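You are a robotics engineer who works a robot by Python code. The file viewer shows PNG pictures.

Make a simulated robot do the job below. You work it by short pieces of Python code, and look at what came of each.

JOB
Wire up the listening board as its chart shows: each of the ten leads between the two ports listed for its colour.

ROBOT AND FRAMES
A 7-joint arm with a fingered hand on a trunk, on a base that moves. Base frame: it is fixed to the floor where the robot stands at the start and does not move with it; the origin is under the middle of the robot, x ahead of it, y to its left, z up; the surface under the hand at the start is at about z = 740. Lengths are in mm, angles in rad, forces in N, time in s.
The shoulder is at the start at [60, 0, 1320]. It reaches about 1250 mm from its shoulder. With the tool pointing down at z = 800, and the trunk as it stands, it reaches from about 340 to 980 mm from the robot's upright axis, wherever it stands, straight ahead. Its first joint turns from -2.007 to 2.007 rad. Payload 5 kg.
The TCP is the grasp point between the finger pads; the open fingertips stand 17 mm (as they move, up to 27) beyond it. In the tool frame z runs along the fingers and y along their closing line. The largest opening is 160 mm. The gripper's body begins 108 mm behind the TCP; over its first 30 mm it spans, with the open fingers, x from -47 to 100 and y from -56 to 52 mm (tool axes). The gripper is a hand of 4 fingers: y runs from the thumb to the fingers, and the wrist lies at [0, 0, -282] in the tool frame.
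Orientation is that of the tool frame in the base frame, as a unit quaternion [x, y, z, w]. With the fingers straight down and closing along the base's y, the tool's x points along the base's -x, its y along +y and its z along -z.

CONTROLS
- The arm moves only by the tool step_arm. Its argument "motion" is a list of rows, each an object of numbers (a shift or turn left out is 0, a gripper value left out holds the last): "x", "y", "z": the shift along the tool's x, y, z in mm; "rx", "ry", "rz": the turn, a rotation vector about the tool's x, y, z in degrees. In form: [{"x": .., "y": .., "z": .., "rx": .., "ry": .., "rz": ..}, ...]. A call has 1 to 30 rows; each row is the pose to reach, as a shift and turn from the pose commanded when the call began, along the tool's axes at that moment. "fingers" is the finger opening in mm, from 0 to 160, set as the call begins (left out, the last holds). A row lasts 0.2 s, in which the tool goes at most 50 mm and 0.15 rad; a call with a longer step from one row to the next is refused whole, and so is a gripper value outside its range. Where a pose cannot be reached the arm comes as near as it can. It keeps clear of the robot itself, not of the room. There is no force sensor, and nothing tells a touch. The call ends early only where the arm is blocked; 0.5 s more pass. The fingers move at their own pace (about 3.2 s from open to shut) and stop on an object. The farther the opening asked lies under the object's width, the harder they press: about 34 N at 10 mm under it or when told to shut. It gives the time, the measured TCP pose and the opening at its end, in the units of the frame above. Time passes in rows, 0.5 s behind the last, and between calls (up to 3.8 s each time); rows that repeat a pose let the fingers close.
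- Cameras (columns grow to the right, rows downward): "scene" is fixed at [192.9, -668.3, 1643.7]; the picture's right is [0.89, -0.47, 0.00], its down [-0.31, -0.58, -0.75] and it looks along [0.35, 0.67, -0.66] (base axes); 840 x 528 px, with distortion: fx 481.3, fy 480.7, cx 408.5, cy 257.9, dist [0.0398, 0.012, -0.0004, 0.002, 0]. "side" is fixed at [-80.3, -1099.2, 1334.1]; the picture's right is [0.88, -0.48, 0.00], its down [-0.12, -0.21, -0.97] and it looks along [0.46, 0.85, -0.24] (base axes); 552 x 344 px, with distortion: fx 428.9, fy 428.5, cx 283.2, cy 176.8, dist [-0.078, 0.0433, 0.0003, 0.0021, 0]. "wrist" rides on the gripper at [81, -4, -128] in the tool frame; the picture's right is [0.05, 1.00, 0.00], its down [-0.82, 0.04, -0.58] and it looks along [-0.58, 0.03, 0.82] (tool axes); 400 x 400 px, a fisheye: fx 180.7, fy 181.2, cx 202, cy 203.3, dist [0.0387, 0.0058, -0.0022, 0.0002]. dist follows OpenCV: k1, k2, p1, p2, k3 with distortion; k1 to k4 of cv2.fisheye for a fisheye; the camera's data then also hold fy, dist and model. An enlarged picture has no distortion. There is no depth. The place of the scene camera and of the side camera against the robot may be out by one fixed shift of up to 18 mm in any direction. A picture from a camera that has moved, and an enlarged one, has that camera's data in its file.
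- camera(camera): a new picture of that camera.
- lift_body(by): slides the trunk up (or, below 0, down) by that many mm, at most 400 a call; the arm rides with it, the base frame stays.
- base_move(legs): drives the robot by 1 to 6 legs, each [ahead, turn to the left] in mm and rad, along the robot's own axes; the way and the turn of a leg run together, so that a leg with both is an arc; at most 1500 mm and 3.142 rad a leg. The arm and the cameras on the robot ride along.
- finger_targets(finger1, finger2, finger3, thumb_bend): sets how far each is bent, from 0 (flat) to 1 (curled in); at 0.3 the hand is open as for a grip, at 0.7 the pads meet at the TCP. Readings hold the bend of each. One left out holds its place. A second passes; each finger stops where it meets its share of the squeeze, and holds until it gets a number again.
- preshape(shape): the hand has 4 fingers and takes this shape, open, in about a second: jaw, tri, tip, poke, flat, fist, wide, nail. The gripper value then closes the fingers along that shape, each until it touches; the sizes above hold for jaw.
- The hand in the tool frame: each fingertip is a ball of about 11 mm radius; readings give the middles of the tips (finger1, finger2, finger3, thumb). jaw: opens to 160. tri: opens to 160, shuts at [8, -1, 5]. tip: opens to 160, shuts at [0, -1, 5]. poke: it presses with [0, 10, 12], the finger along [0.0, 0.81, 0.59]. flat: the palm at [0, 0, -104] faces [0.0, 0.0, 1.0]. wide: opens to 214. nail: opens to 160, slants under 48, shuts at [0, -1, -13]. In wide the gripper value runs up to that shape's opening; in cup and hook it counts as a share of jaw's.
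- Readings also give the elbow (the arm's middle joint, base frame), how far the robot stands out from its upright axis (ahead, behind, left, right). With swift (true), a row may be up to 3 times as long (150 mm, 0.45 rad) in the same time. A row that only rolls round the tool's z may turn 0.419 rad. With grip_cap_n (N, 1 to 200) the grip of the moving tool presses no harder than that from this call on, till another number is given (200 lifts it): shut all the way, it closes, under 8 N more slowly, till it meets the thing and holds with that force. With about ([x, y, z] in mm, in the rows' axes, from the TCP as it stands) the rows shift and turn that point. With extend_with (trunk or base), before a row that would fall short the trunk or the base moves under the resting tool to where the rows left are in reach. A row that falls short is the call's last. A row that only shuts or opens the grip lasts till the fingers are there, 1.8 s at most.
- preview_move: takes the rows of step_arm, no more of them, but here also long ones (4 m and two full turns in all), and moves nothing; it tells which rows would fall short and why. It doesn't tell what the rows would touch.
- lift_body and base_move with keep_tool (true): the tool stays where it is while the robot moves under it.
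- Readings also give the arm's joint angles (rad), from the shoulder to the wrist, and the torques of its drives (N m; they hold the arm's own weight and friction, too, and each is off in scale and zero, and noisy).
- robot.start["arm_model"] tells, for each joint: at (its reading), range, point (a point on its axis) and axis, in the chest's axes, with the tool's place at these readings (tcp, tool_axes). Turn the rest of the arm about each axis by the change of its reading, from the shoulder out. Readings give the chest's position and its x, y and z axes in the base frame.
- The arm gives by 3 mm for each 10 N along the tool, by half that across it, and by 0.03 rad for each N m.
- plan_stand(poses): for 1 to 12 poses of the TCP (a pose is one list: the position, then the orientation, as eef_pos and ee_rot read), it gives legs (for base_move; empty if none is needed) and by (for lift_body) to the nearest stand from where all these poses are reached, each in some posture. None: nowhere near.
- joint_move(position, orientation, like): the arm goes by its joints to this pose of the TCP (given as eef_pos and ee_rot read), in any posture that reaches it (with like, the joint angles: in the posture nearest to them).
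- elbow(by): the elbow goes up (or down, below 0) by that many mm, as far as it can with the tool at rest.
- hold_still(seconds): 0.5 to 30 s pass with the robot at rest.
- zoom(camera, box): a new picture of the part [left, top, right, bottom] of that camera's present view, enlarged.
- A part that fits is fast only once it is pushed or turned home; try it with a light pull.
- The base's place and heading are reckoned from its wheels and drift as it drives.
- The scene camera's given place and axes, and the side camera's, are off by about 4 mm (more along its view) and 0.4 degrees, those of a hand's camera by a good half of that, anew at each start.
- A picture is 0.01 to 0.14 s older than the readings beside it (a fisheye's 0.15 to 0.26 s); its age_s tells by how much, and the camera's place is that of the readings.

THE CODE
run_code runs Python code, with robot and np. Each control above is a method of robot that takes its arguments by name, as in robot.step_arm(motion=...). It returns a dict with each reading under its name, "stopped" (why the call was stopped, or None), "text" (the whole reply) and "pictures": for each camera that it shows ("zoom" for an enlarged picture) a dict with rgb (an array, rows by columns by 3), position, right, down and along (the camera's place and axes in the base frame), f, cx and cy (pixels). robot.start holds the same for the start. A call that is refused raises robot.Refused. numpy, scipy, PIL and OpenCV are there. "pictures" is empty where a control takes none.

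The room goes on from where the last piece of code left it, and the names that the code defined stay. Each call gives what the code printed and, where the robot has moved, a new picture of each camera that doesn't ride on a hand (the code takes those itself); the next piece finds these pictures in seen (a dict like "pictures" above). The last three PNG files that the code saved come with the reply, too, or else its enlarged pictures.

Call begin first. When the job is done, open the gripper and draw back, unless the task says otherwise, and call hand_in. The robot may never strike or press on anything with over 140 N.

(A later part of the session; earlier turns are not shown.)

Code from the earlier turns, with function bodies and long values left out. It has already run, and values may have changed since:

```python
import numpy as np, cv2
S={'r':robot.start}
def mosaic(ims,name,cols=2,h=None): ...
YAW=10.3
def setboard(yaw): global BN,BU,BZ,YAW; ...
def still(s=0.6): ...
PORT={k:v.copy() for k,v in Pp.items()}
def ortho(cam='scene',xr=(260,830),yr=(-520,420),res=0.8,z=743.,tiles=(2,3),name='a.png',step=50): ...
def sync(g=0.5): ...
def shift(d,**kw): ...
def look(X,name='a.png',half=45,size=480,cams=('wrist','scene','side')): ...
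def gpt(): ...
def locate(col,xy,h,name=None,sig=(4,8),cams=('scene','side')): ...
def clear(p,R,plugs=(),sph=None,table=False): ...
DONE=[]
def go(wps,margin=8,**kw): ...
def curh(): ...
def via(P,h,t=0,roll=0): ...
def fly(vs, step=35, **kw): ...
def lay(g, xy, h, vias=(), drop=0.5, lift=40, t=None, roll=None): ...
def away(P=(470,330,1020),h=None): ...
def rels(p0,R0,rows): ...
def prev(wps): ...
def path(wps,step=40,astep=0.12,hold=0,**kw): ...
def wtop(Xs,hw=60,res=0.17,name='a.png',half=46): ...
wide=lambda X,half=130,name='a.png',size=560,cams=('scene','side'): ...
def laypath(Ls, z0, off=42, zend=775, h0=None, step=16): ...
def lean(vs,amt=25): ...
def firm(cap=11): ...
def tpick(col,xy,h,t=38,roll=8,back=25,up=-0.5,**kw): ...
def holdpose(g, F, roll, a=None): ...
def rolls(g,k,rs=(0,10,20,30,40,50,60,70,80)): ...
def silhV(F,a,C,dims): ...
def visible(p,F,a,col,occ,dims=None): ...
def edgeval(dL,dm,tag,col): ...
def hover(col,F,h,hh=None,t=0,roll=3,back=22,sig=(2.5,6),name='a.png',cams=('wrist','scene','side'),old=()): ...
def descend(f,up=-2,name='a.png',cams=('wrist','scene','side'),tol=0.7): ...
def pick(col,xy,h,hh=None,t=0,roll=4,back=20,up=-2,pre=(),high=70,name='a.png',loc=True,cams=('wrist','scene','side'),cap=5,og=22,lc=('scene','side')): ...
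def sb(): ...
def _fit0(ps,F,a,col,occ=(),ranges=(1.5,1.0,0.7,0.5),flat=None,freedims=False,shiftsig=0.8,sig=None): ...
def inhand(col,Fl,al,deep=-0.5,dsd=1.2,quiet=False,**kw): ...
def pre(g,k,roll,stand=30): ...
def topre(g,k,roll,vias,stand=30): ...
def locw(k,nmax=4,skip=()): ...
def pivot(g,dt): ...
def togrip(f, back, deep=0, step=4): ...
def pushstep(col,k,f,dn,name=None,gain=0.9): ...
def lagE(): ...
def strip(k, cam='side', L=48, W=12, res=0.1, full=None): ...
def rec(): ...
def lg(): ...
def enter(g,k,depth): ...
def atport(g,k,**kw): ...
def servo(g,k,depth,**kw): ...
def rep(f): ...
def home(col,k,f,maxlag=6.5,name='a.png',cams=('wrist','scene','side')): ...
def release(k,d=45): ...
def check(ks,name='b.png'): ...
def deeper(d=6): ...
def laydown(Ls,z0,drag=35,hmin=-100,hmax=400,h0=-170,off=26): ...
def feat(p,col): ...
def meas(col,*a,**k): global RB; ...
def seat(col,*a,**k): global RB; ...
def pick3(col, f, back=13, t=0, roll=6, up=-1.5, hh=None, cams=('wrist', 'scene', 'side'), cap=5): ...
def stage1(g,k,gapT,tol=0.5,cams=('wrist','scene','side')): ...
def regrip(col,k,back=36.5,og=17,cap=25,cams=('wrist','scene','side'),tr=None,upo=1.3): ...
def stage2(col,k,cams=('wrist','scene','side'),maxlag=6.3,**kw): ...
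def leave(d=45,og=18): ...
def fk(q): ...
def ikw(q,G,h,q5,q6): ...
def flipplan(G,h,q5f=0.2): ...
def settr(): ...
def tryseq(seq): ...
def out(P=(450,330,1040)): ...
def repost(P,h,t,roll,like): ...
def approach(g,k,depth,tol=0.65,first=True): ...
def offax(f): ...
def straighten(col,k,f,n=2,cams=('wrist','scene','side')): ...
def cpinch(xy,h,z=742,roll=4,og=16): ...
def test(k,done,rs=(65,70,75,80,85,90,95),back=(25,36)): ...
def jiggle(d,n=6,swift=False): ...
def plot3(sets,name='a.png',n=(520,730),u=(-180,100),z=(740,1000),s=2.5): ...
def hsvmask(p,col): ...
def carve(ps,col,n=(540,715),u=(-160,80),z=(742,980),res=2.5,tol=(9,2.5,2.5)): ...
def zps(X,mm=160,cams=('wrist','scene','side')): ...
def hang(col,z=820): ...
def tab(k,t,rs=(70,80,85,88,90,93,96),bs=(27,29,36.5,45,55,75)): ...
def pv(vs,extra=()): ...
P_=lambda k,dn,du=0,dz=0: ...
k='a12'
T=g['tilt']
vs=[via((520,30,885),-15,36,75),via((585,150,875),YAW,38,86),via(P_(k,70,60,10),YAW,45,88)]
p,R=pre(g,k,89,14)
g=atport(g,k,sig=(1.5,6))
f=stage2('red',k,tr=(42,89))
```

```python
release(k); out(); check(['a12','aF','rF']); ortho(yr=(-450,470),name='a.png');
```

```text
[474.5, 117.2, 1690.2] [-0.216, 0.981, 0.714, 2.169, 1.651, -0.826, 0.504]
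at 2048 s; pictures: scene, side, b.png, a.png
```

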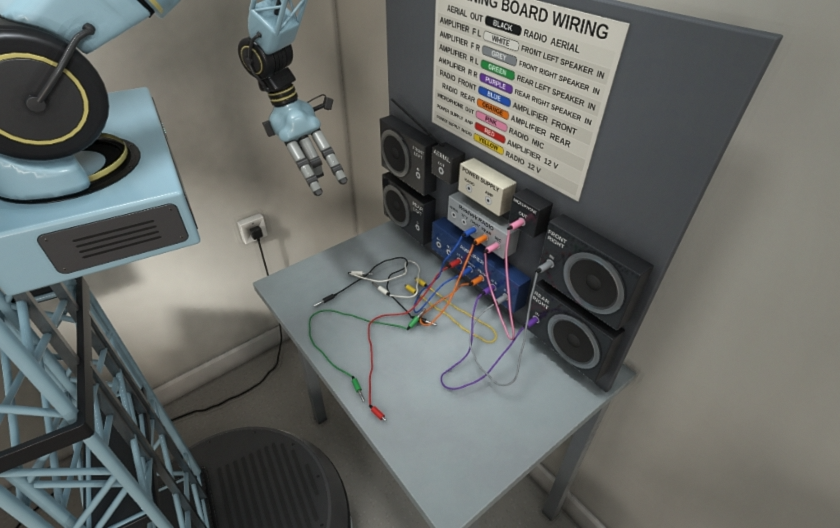

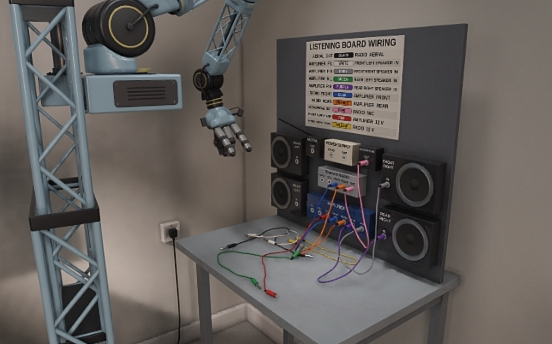

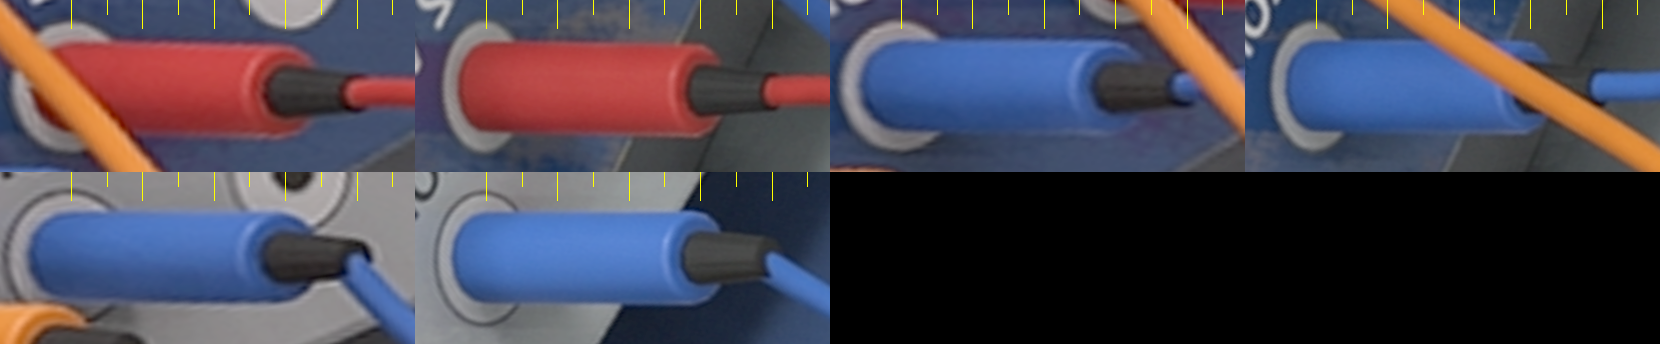

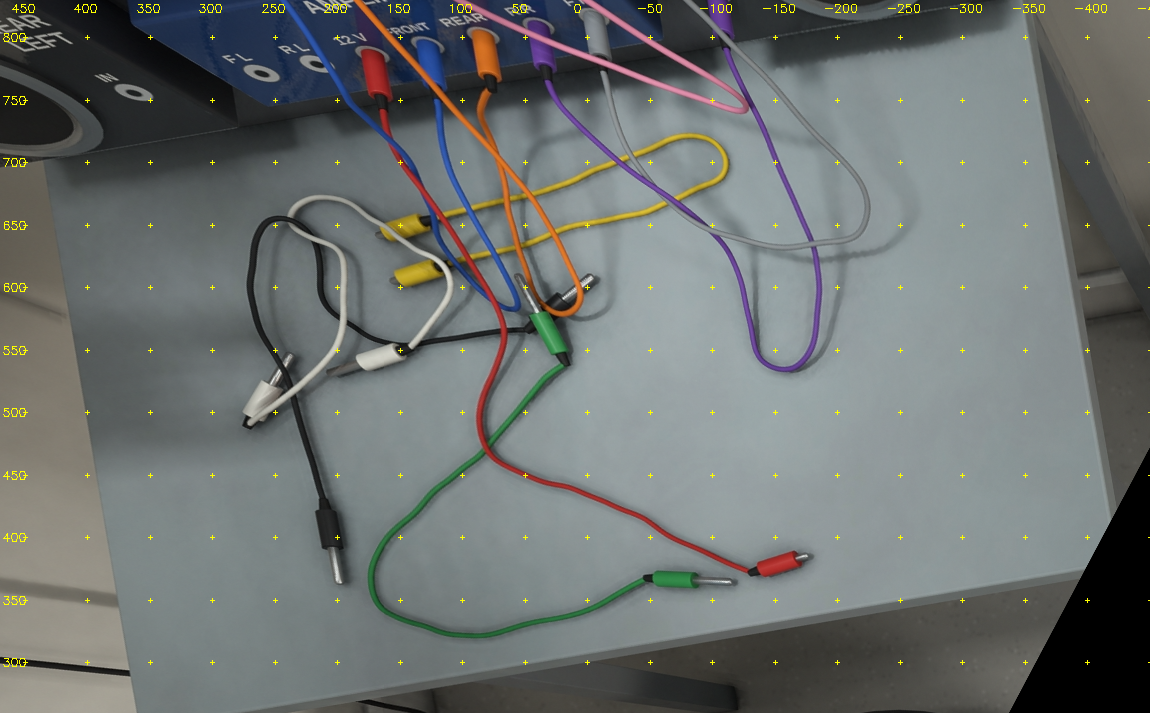

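```python
k='psA'
g=tpick('red',(382,-170),-75,back=25,roll=8,t=39,pre=[via((470,60,1020),-20,25,8),via((430,-100,920),-65,35,8)]); print(g['txt'],S['r']['joint angles'],S['r']['elbow'])
T=g['tilt']; vs=[via((400,-150,800),-70,40,25),via((450,-90,870),-45,38,55),via((520,-40,960),-15,38,70),via((590,-10,1050),YAW,T,72)]
print(pv(vs,[pre(g,k,72,22),pre(g,k,72,-8)])); tab(k,T,rs=(65,72,80))
```

```text
red F [ 383.  -169.5  746.1] h -72.3 e -0.0 q ['65/79', '62/78'] sh [] sd [0.1 0.2 0.1 0.3 0.2]
red F [ 382.9 -169.4  746.1] h -72.3 e -0.0 q ['64/80', '66/79', '60/78'] sh [-0.6 -0.6  0. ] sd [0.1 0.2 0.1 0.2 0.2]
descend  [ 0.8  0.6 -0.2] 60/83 [-0.5 -0.6 -0. ] 65/83
t 2060.7 [0.09, 0.74, 0.07, 0.59] [[117, -9], [11, -10], [118, -10], [-17, -14]]
inhand: back 25.0 deep 0.0 lat -0.8 tilt 39.2 yaw 0.4 q 47/54 47/55 37/57 F [ 382.  -168.7  757.4]
t 2063.8 [0.0, 0.74, 0.03, 0.59] [[126, -16], [11, -10], [124, -15], [-17, -14]]
inhand: back 24.9 deep -0.1 lat -0.8 tilt 39.5 yaw 0.8 q 47/54 49/53 33/57 F [ 381.8 -168.6  757.1]
back 24.9 deep -0.1 lat -0.8 tilt 39.5 yaw 0.8 q 47/54 49/53 33/57 [0.246, 1.628, 0.22, 2.112, 0.927, -1.183, 1.864] [544.8, -111.6, 1372.3]
every row is in reach
65 ['22 thumb', '24 thumb', '32 thumb', '40 thumb', '50 thumb', '60 thumb']
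72 ['22 thumb', '24 thumb', '32 thumb', '40 thumb', '48 thumb', '57 thumb']
80 ['22 thumb', '24 thumb', '32 thumb', '37 thumb', '42 thumb', '53 thumb']
at 2064 s; pictures: scene, side, a.png
```

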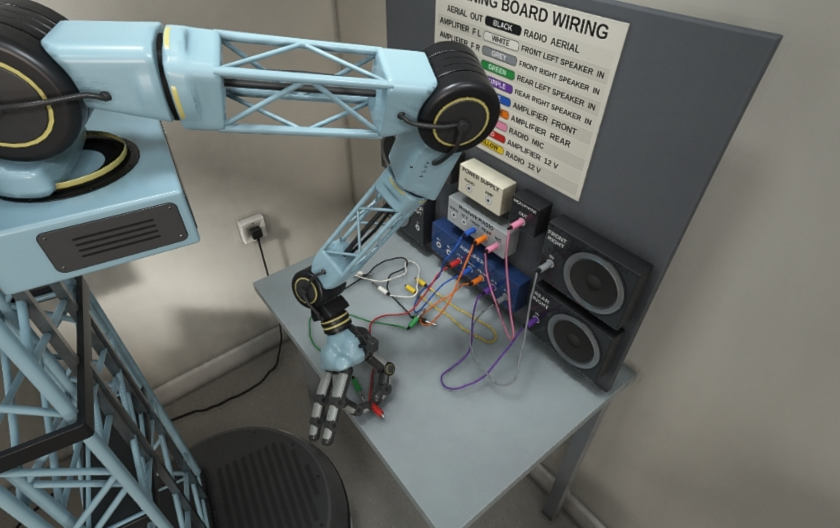

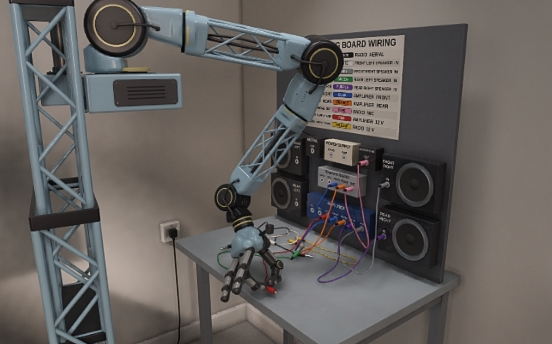

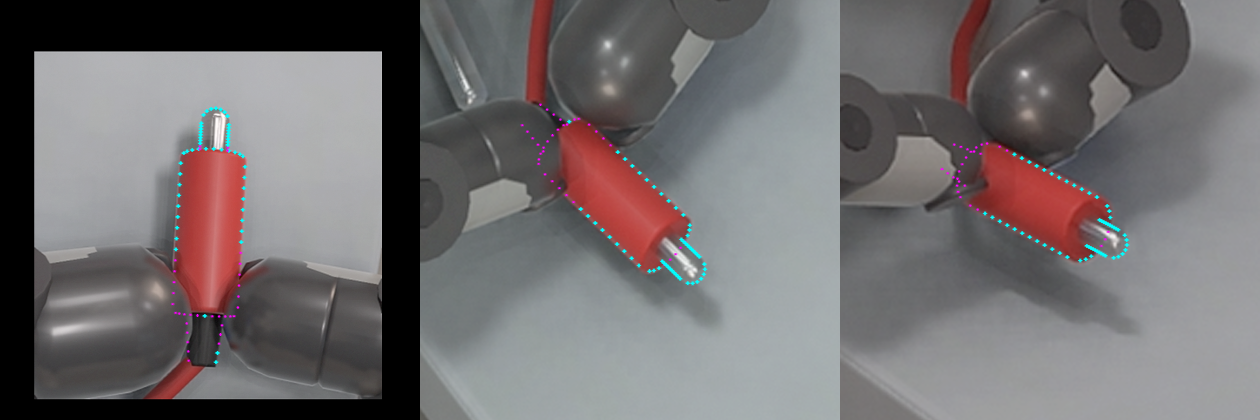

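```python
topre(g,k,72,vs,stand=20); g=atport(g,k,sig=(1.5,6)); wide(PORT[k]-BN*70-BZ*120,half=190,size=600,name='b.png'); print(S['r']['elbow'],S['r']['joint angles'])
```

```text
tip [-18.3   0.6   1.8] front [-27.8   0.4   1.7] dir u 1.1 z 0.5 | back 25.3 deep -0.9 lat -0.7 tilt 38.1 yaw 0.8 q 47/55 40/50 38/44 ['psA', 'psR', 'r12', 0.03]
[510.6, 154.1, 1596.6] [-0.328, 1.164, 0.073, 2.135, 1.033, -1.457, 0.297]
at 2072 s; pictures: scene, side, a.png, b.png
```

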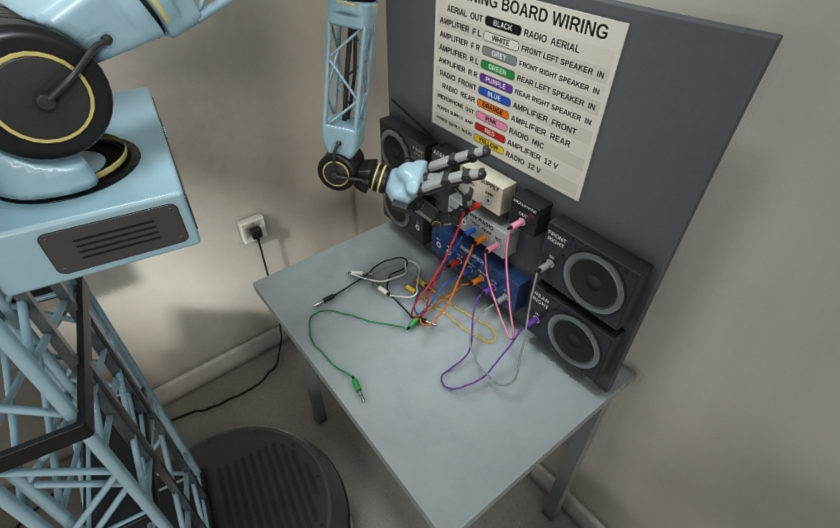

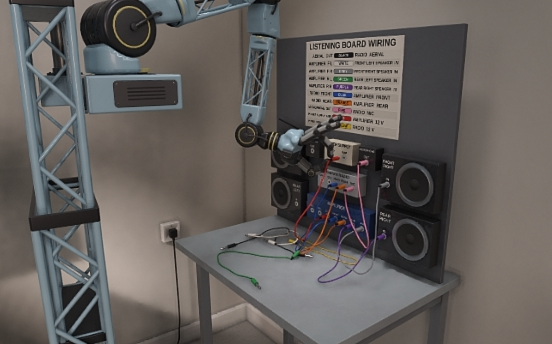

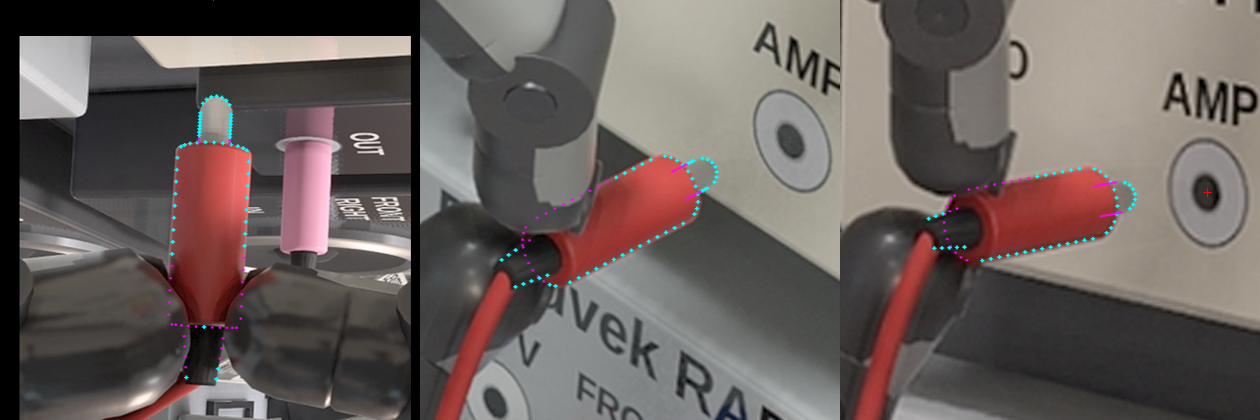

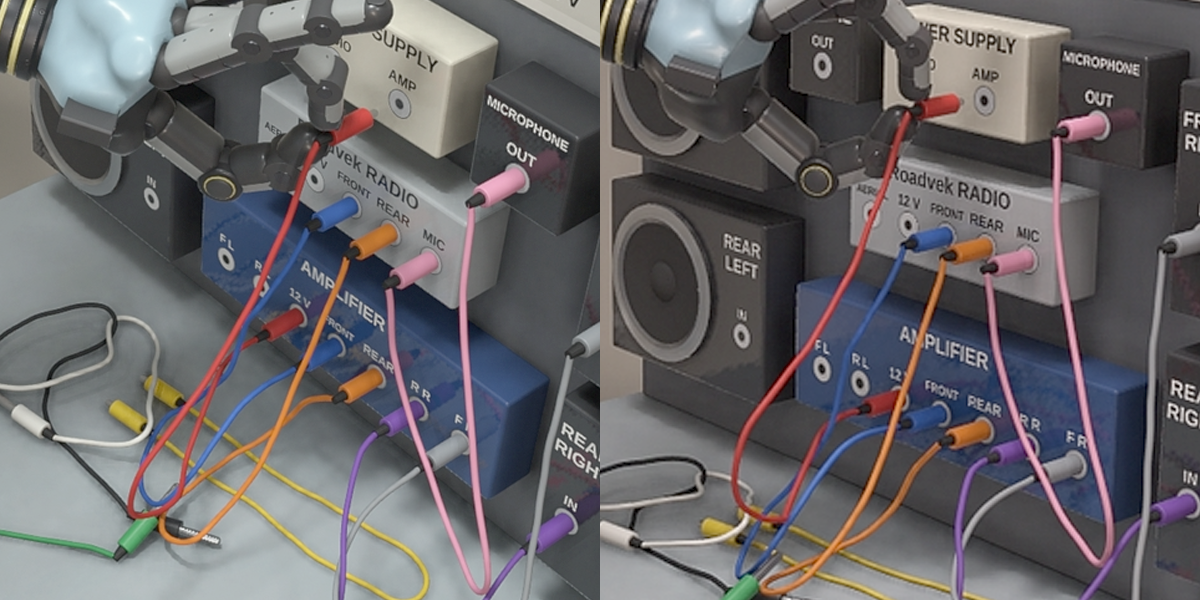

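```python
f=stage1(g,k,0.5); rep(f); print(clear(*f['hand'],DONE)); mosaic([strip(k,'side'),strip(k,'scene')],'b.png',2)
```

```text
tip [-3.9  2.  -0.1] front [-13.4   1.9  -0.2] dir u 0.8 z 0.2 | back 25.2 deep -0.6 lat -0.7 tilt 38.0 yaw 0.9 q 44/55 45/49 44/48 ['psR', 'r12', 0.02]
tip [-2.5  0.2  0.3] front [-12.    0.1   0.3] dir u 0.7 z 0.3 | back 25.5 deep -0.8 lat -0.7 tilt 37.4 yaw 0.8 q 44/54 42/47 39/46 ['psR', 'r12', 0.01]
tip [1.  0.2 0.1] front [-8.5 -0.2  0.1] dir u 2.4 z 0.1 | back 25.2 deep -1.1 lat -0.8 tilt 35.9 yaw 0.2 q 41/48 38/42 34/41 ['psR', 'r12', 0.0]
lag [-2.5 -0.5  0. ]
tip [2.6 0.1 0.1] front [-6.9 -0.3 -0. ] dir u 2.7 z 0.6 | back 24.0 deep -1.5 lat -0.8 tilt 35.5 yaw 0.5 q 42/48 38/41 34/39 ['psR', 'r12', 0.01]
seat: gap0 6.8 front [-6.5 -0.4 -0.1] dir 2.8 1.5 40/47 39/41 33/39 grip [-30.7  -0.4   0.6]
seat: gap0 5.2 front [-4.8 -0.6 -0.1] dir 3.7 1.9 32/39 39/42 32/41 grip [-29.   -0.4   0.6]
   back 24.2 lag [-3.1 -1.2  0.9] dT [-0.1 -3.5 -1.7 -5.4 -1.7 -0.5  0. ]
seat: gap0 3.5 front [-3.6 -0.3 -0.1] dir 3.5 1.6 29/35 36/40 32/40 grip [-27.7  -0.3   0.5]
   back 24.1 lag [-4.9 -0.5 -0.1] dT [-0.9 -5.3 -0.3 -6.6 -2.5 -0.8  0. ]
   back 24.1 lag [-4.9 -0.5 -0.1] dT [-0.9 -5.3 -0.3 -6.6 -2.5 -0.8  0. ]
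(np.float64(20.392315591405236), 'cam')
at 2083 s; pictures: scene, side, a.png, b.png
```

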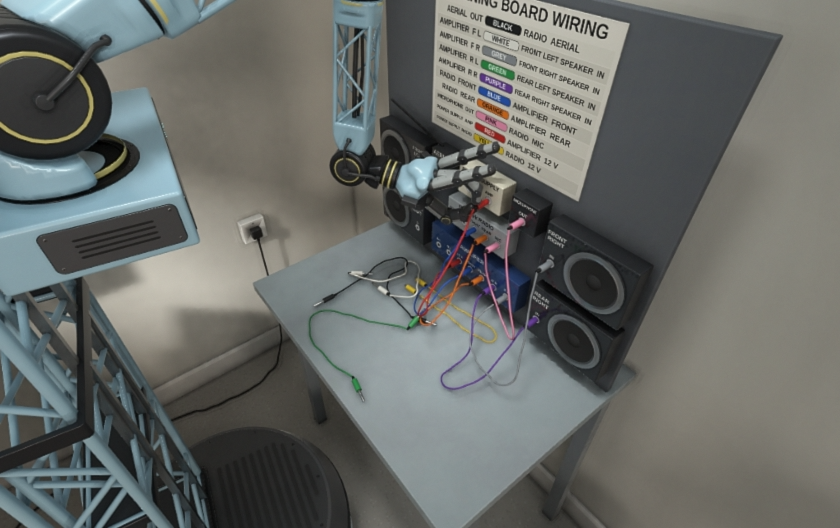

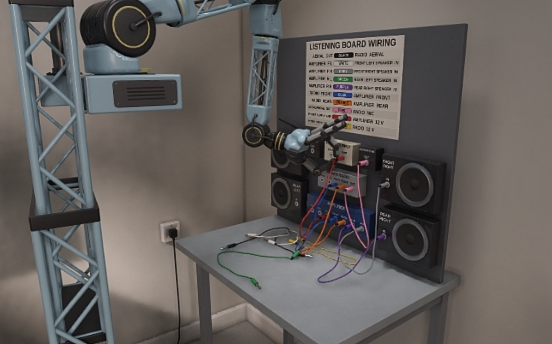

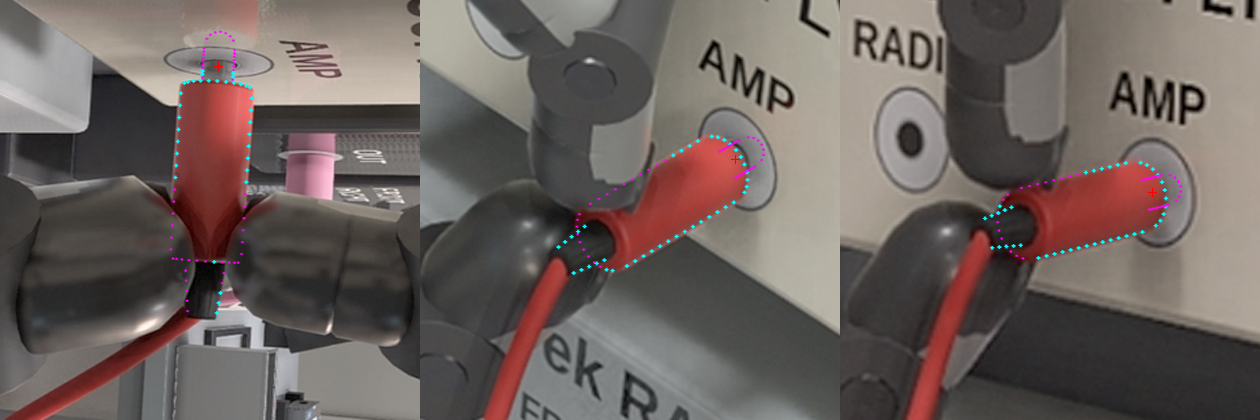

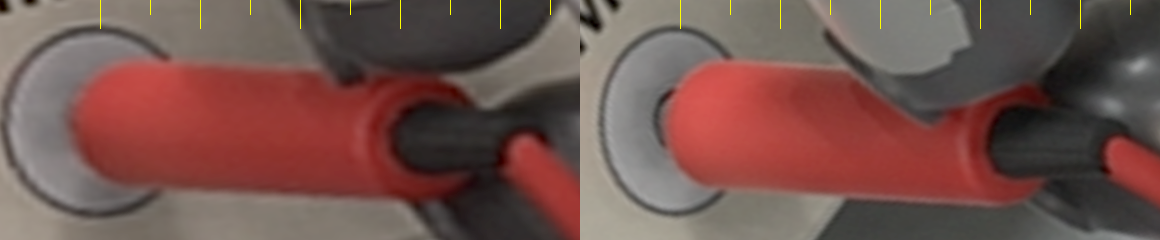

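```python
f=stage2('red',k); print(clear(*f['hand'],DONE))
```

```text
seat: gap0 3.8 front [-3.6 -0.4 -0.2] dir 3.7 1.4 48/62 41/48 48/55 grip [-27.3   0.1   0.6]
seat: gap0 4.2 front [-3.7 -0.5  0. ] dir 3.6 2.0 42/62 42/48 47/55 grip [-38.5  -0.7  -0.9]
seat: gap0 4.0 front [-3.7 -0.5  0. ] dir 3.8 1.8 40/62 43/47 47/55 grip [-40.   -0.2   0.3]
seat: gap0 4.0 front [-3.7 -0.4 -0. ] dir 3.6 1.9 41/62 43/47 48/55 grip [-39.9  -0.4   0.2]
seat: gap0 3.5 front [-3.5 -0.4 -0.1] dir 4.3 1.8 32/42 44/45 42/44 grip [-40.   -0.8   0. ]
   back 36.4 lag [-0.8 -0.5  1.4] dT [ 0.1 -0.8 -0.5 -1.3 -0.4 -0.2  0.1]
seat: gap0 3.5 front [-3.6 -0.4 -0. ] dir 4.0 1.8 31/42 45/45 41/44 grip [-40.   -0.6   0. ]
seat: gap0 2.8 front [-3.7  0.3  0.2] dir 0.4 0.7 30/37 46/46 43/48 grip [-40.6   3.5   1.6]
seat: gap0 4.0 front [-3.9 -0.2  0.3] dir 1.3 1.0 29/40 46/46 44/46 grip [-40.7   1.9   1.4]
   back 36.8 lag [-3.1 -1.9  0.8] dT [ 0.1 -3.5  0.6 -4.2 -1.6 -0.6  0.1]
seat: gap0 2.8 front [-3.2  0.2  0.4] dir 1.7 -0.6 29/37 45/45 42/45 grip [-38.9   1.6   2.2]
   back 35.7 lag [-4.1 -1.2  1.4] dT [-1.3 -3.8 -0.  -6.3 -2.3 -0.6 -0. ]
seat: gap0 1.0 front [-1.   0.1  0.3] dir 1.8 -0.1 30/38 44/46 40/48 grip [-37.4   2.8   2.4]
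   back 36.4 lag [-4.1 -0.8  0.4] dT [-1.6 -3.7  0.2 -5.4 -2.  -0.6  0.1]
seat: gap0 1.0 front [0.4 0.1 0.3] dir 2.6 0.1 23/28 34/35 28/36 grip [-36.7   1.9   2.1]
   back 37.1 lag [-5.1 -1.9  1.3] dT [-1.3 -3.4 -0.6 -5.3 -2.1 -0.8  0.1]
seat: gap0 1.0 front [ 0.2 -0.1  0.2] dir 2.0 0.6 23/28 35/37 30/41 grip [-36.1   3.7   2.1]
   back 36.4 lag [-6.9 -0.4  1.2] dT [-0.8 -4.6 -0.7 -7.3 -2.8 -0.7  0.1]
(np.float64(31.416811450485056), 'thumb')
at 2104 s; pictures: scene, side, a.png, b.png
```

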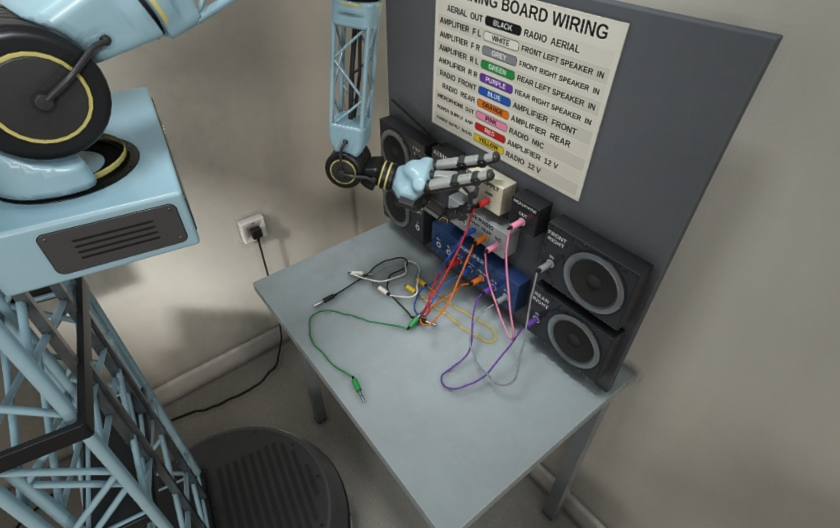

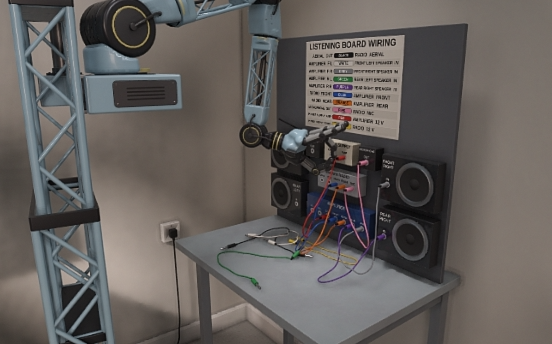

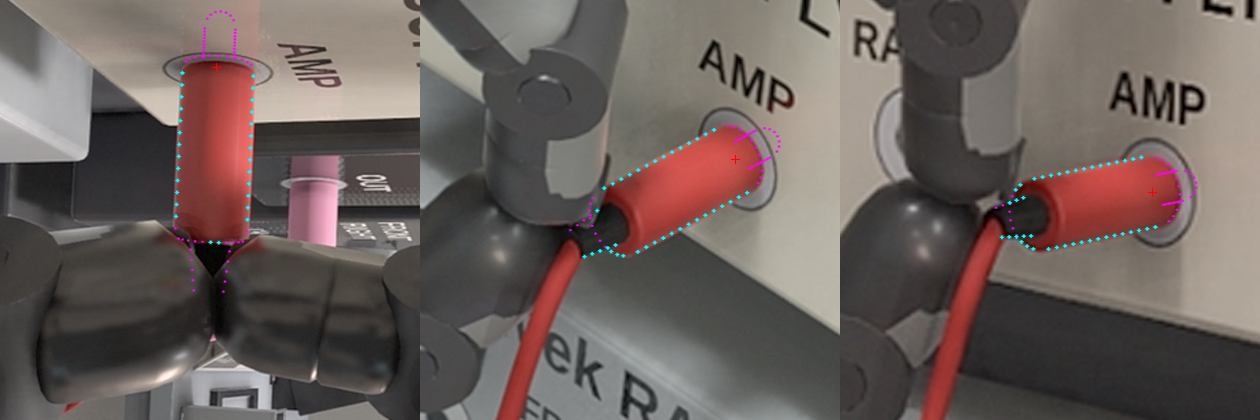

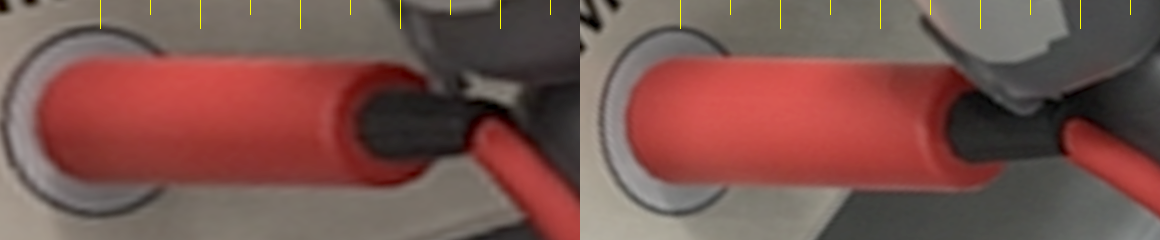

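```python
release(k); out((470,280,1040)); check(['psA','a12']); wide((570,190,760),half=130,size=620,cams=('wrist','scene','side'))
```

```text
[464.9, 109.1, 1719.2] [-0.204, 0.915, 0.607, 2.231, 1.606, -0.716, 0.504]
at 2116 s; pictures: scene, side, b.png, a.png
```

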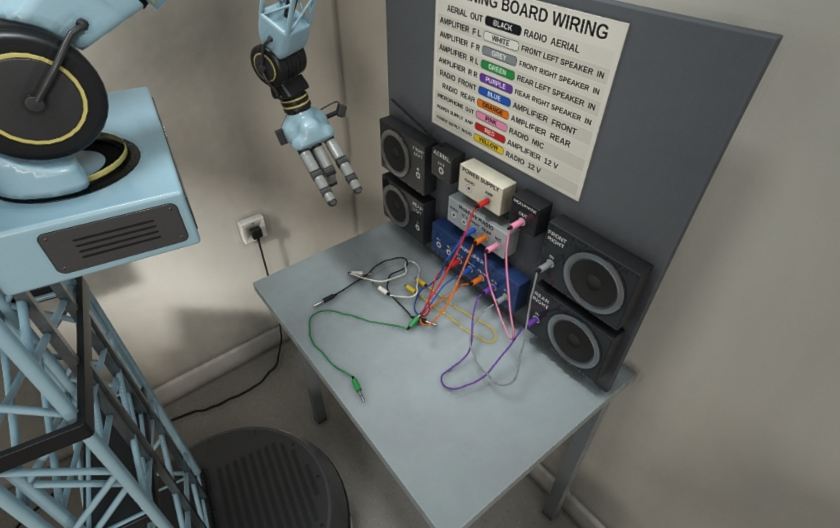

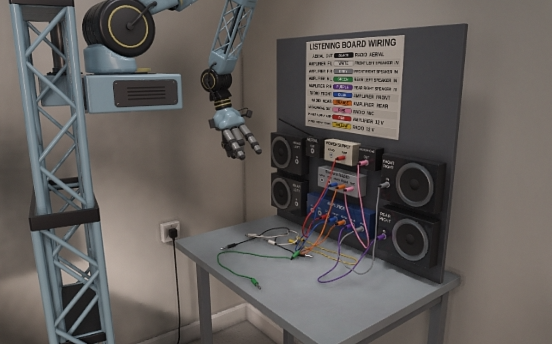

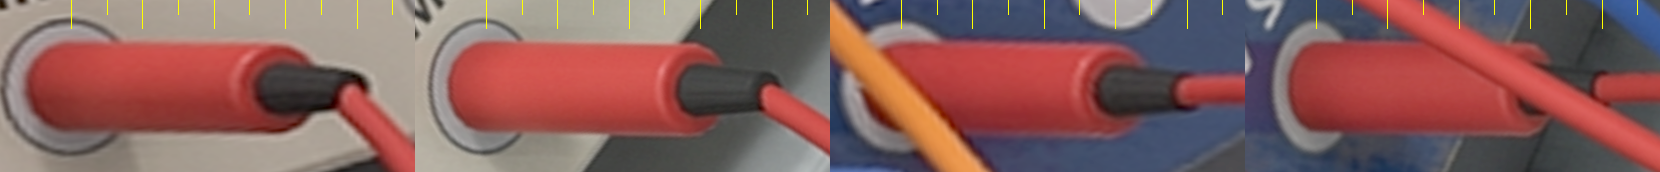

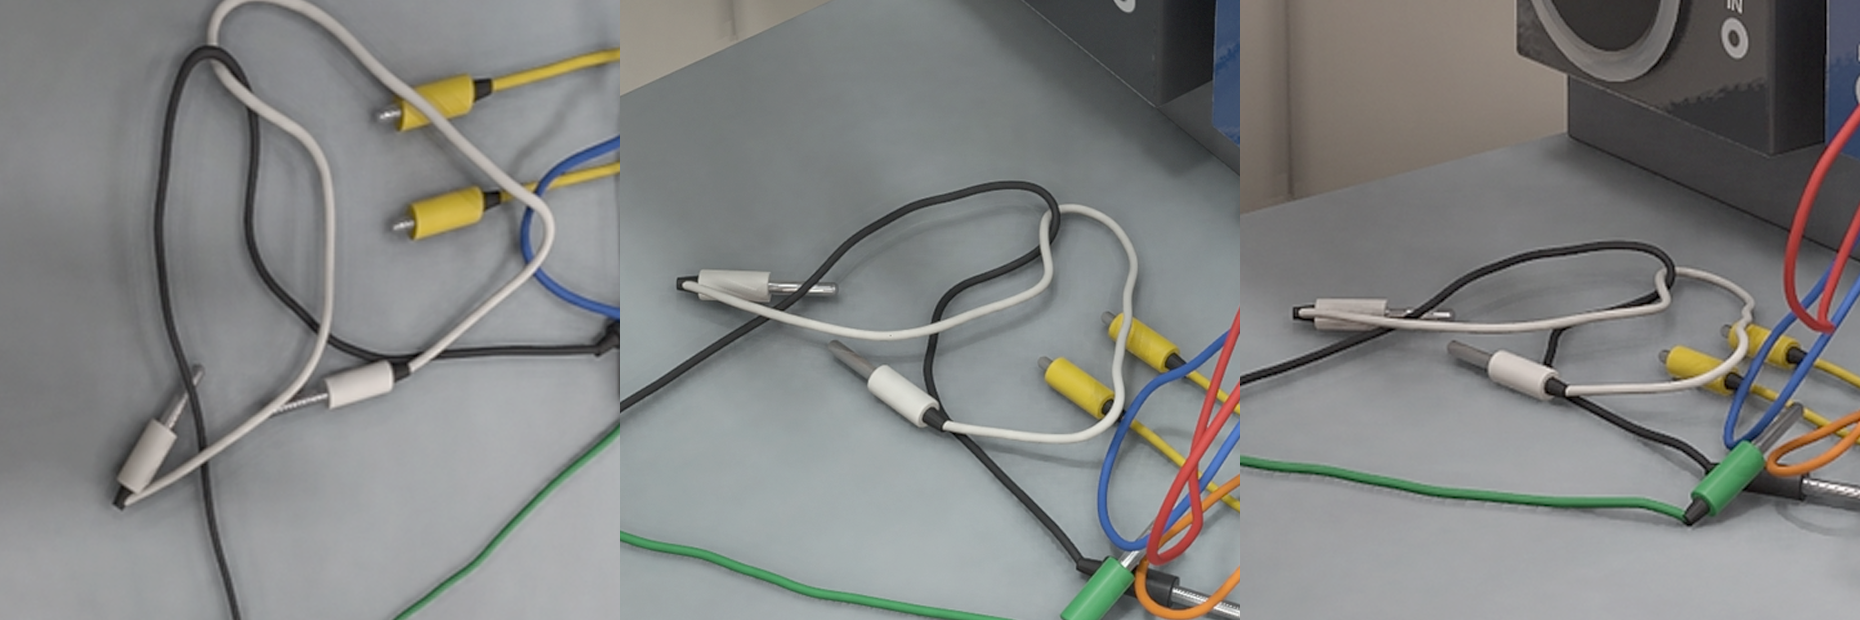

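```python
f=locate('white',(521,251),-33,name='a.png')
look(np.array((515,245,750.)),'b.png',half=50,size=560)
```

```text
at 2116 s; pictures: a.png, b.png
```

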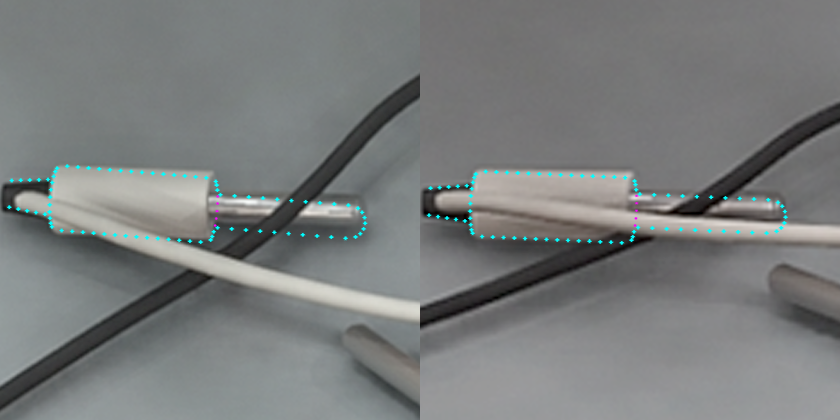

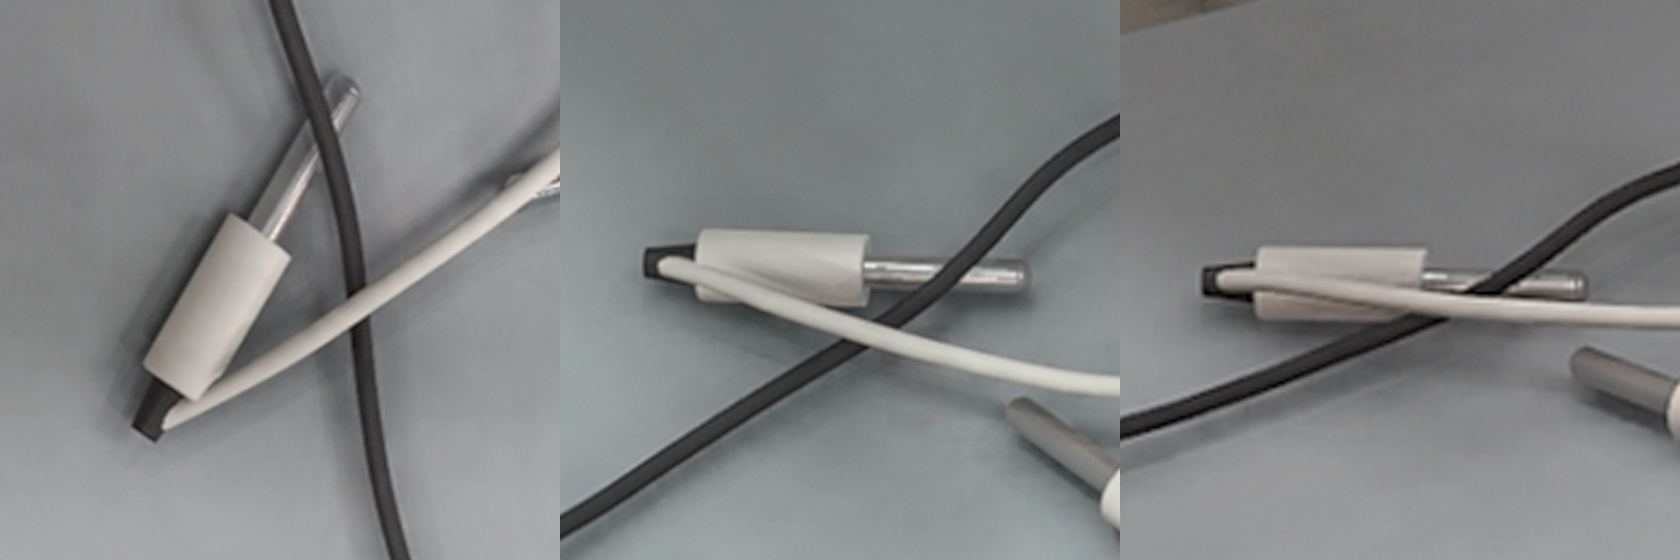

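```python
print(f['F'],f['h'],f['q'])
g=pick('white',f['F'][:2],f['h'],t=0,roll=4,back=9,og=20,up=-1.5,pre=[via((490,260,900),-30,5,5)]); print(g['txt'])
```

```text
[521.  247.8 746.1] -34.9786352340111 ['30/80', '37/80']
white F [521.  247.8 746.1] h -34.9 e -0.0 q ['30/79', '37/80'] sh [] sd [0.2 0.2 0.1 0.6 0.2]
white F [521.8 249.2 746. ] h -31.5 e -0.0 q ['60/78', '52/80', '34/81'] sh [-0.8  0.5  0.1] sd [0.1 0.2 0.1 0.2 0.2]
descend  [ 1.6 -0.8 -0.3] 60/75 [ 0.2 -1.3  0.8] 55/76 [-0.1 -0.4 -1. ] 56/74
t 2129.1 [0.16, 0.75, 0.14, 0.57] [[108, -3], [9, -11], [110, -2], [-19, -14]]
inhand: back 6.1 deep 0.8 lat -3.5 tilt 2.0 yaw 0.3 q 49/52 7/16 6/26 F [519.4 254.3 757.2]
back 6.1 deep 0.8 lat -3.5 tilt 2.0 yaw 0.3 q 49/52 7/16 6/26
at 2131 s; pictures: scene, side, a.png
```

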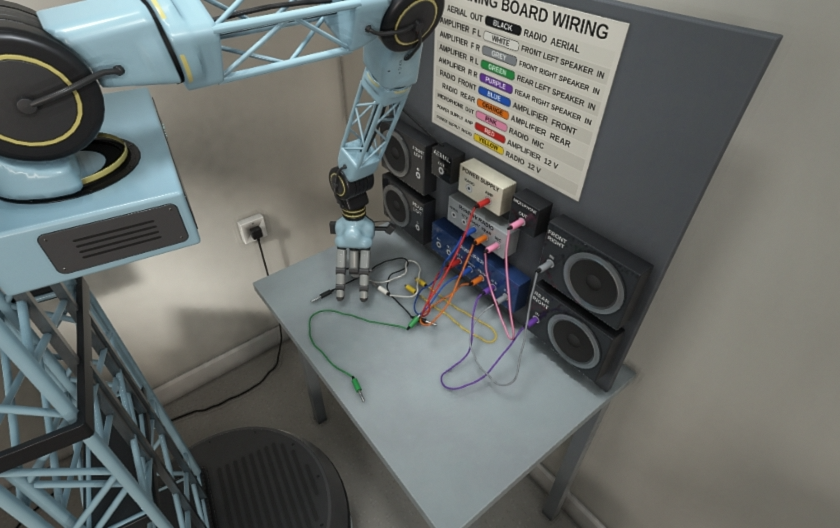

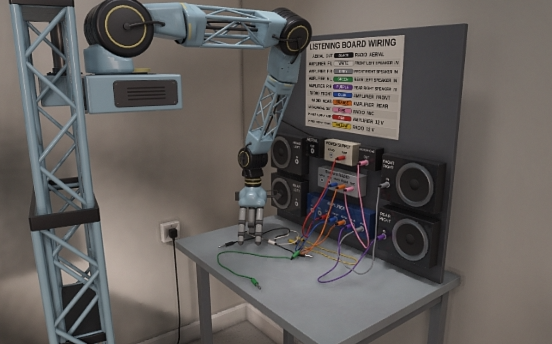

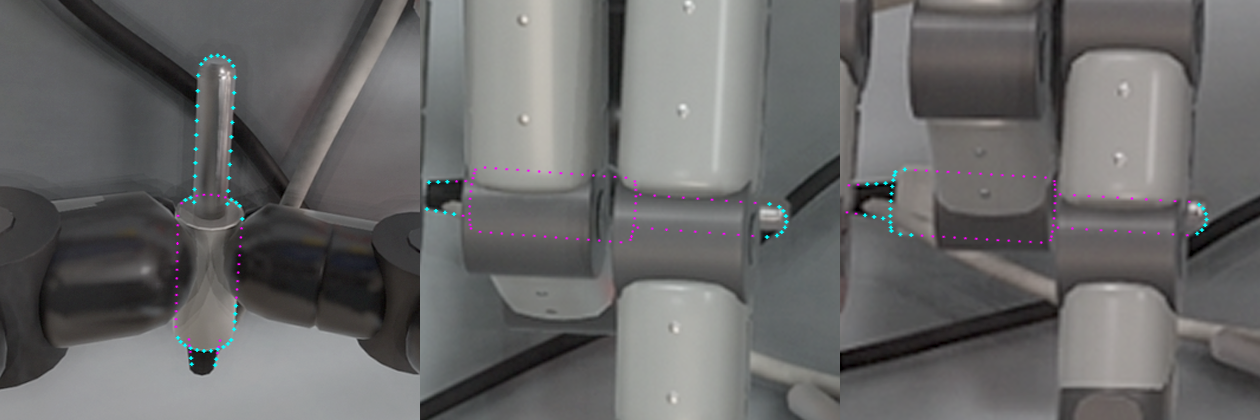

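```python
P=gpt(); h0=curh(); print(P,h0)
fly([via(P+[-8,0,30],h0,0,4),via((485,215,790),h0+30,0,4),via((470,178,780),h0+65,0,4)],step=10); still()
wide((540,200,760),half=130,size=620,cams=('wrist','scene','side'))
```

```text
[512.3 255.8 756.2] -31.457999378458048
at 2139 s; pictures: scene, side, a.png
```

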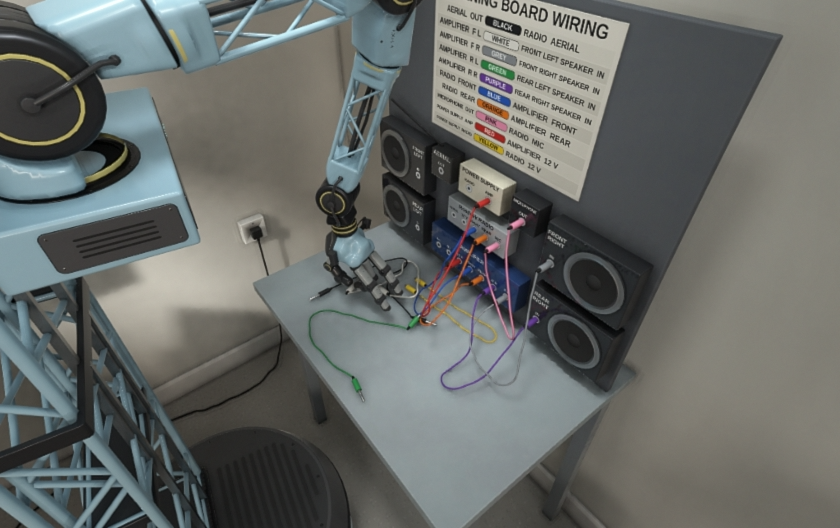

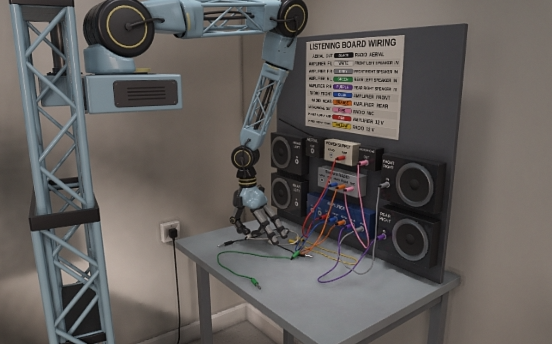

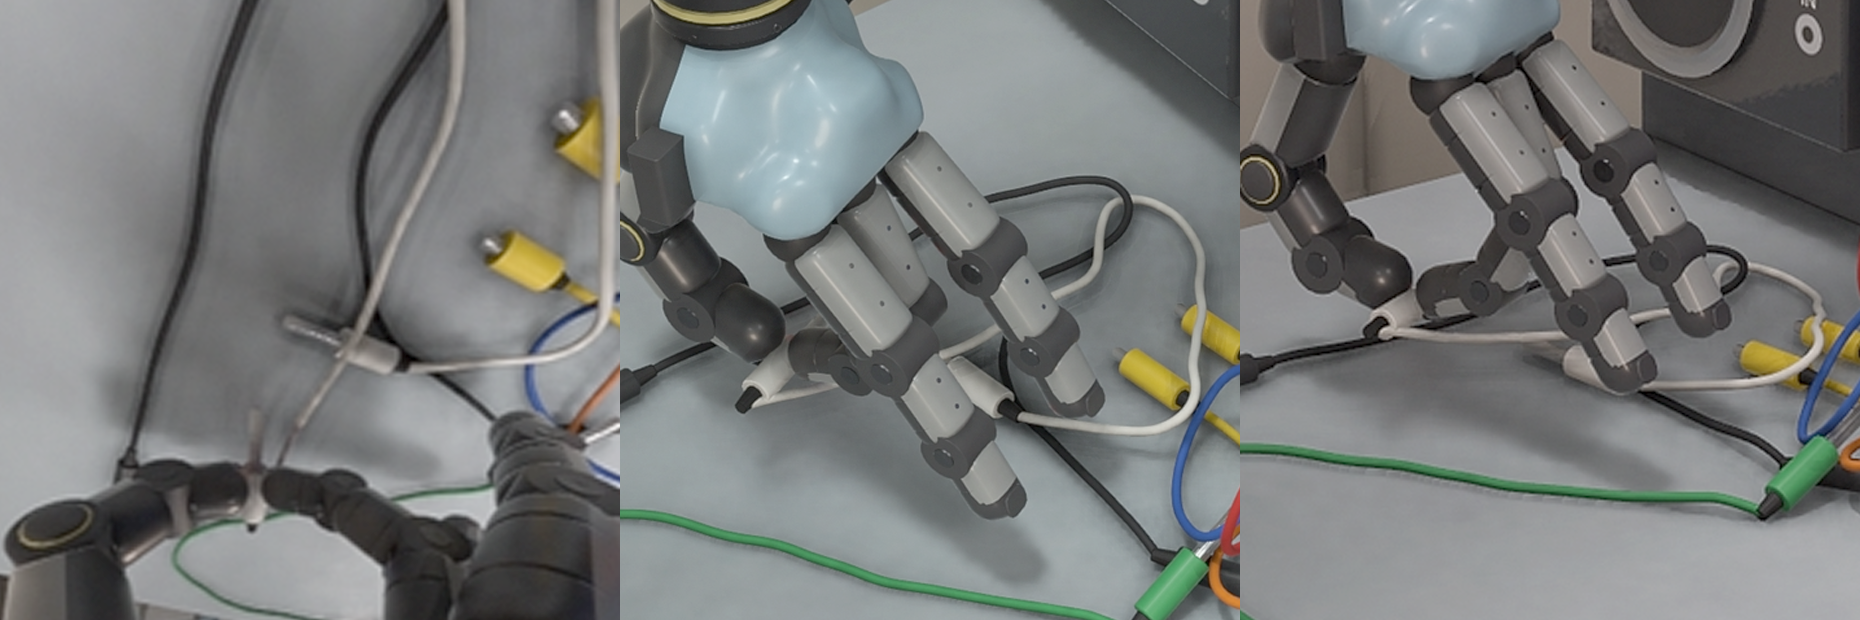

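```python
fly([via((470,195,815),h0+55,0,4)],step=10); g['hh']=g['ph']=curh()
lay(g,(462,183),curh()-5,[],drop=0.5)
fly([via((450,290,1000),0,10,10)],step=30); still(); sync(1)
wide((520,200,760),half=160,size=620,cams=('wrist','scene','side'))
```

```text
at 2149 s; pictures: scene, side, a.png
```

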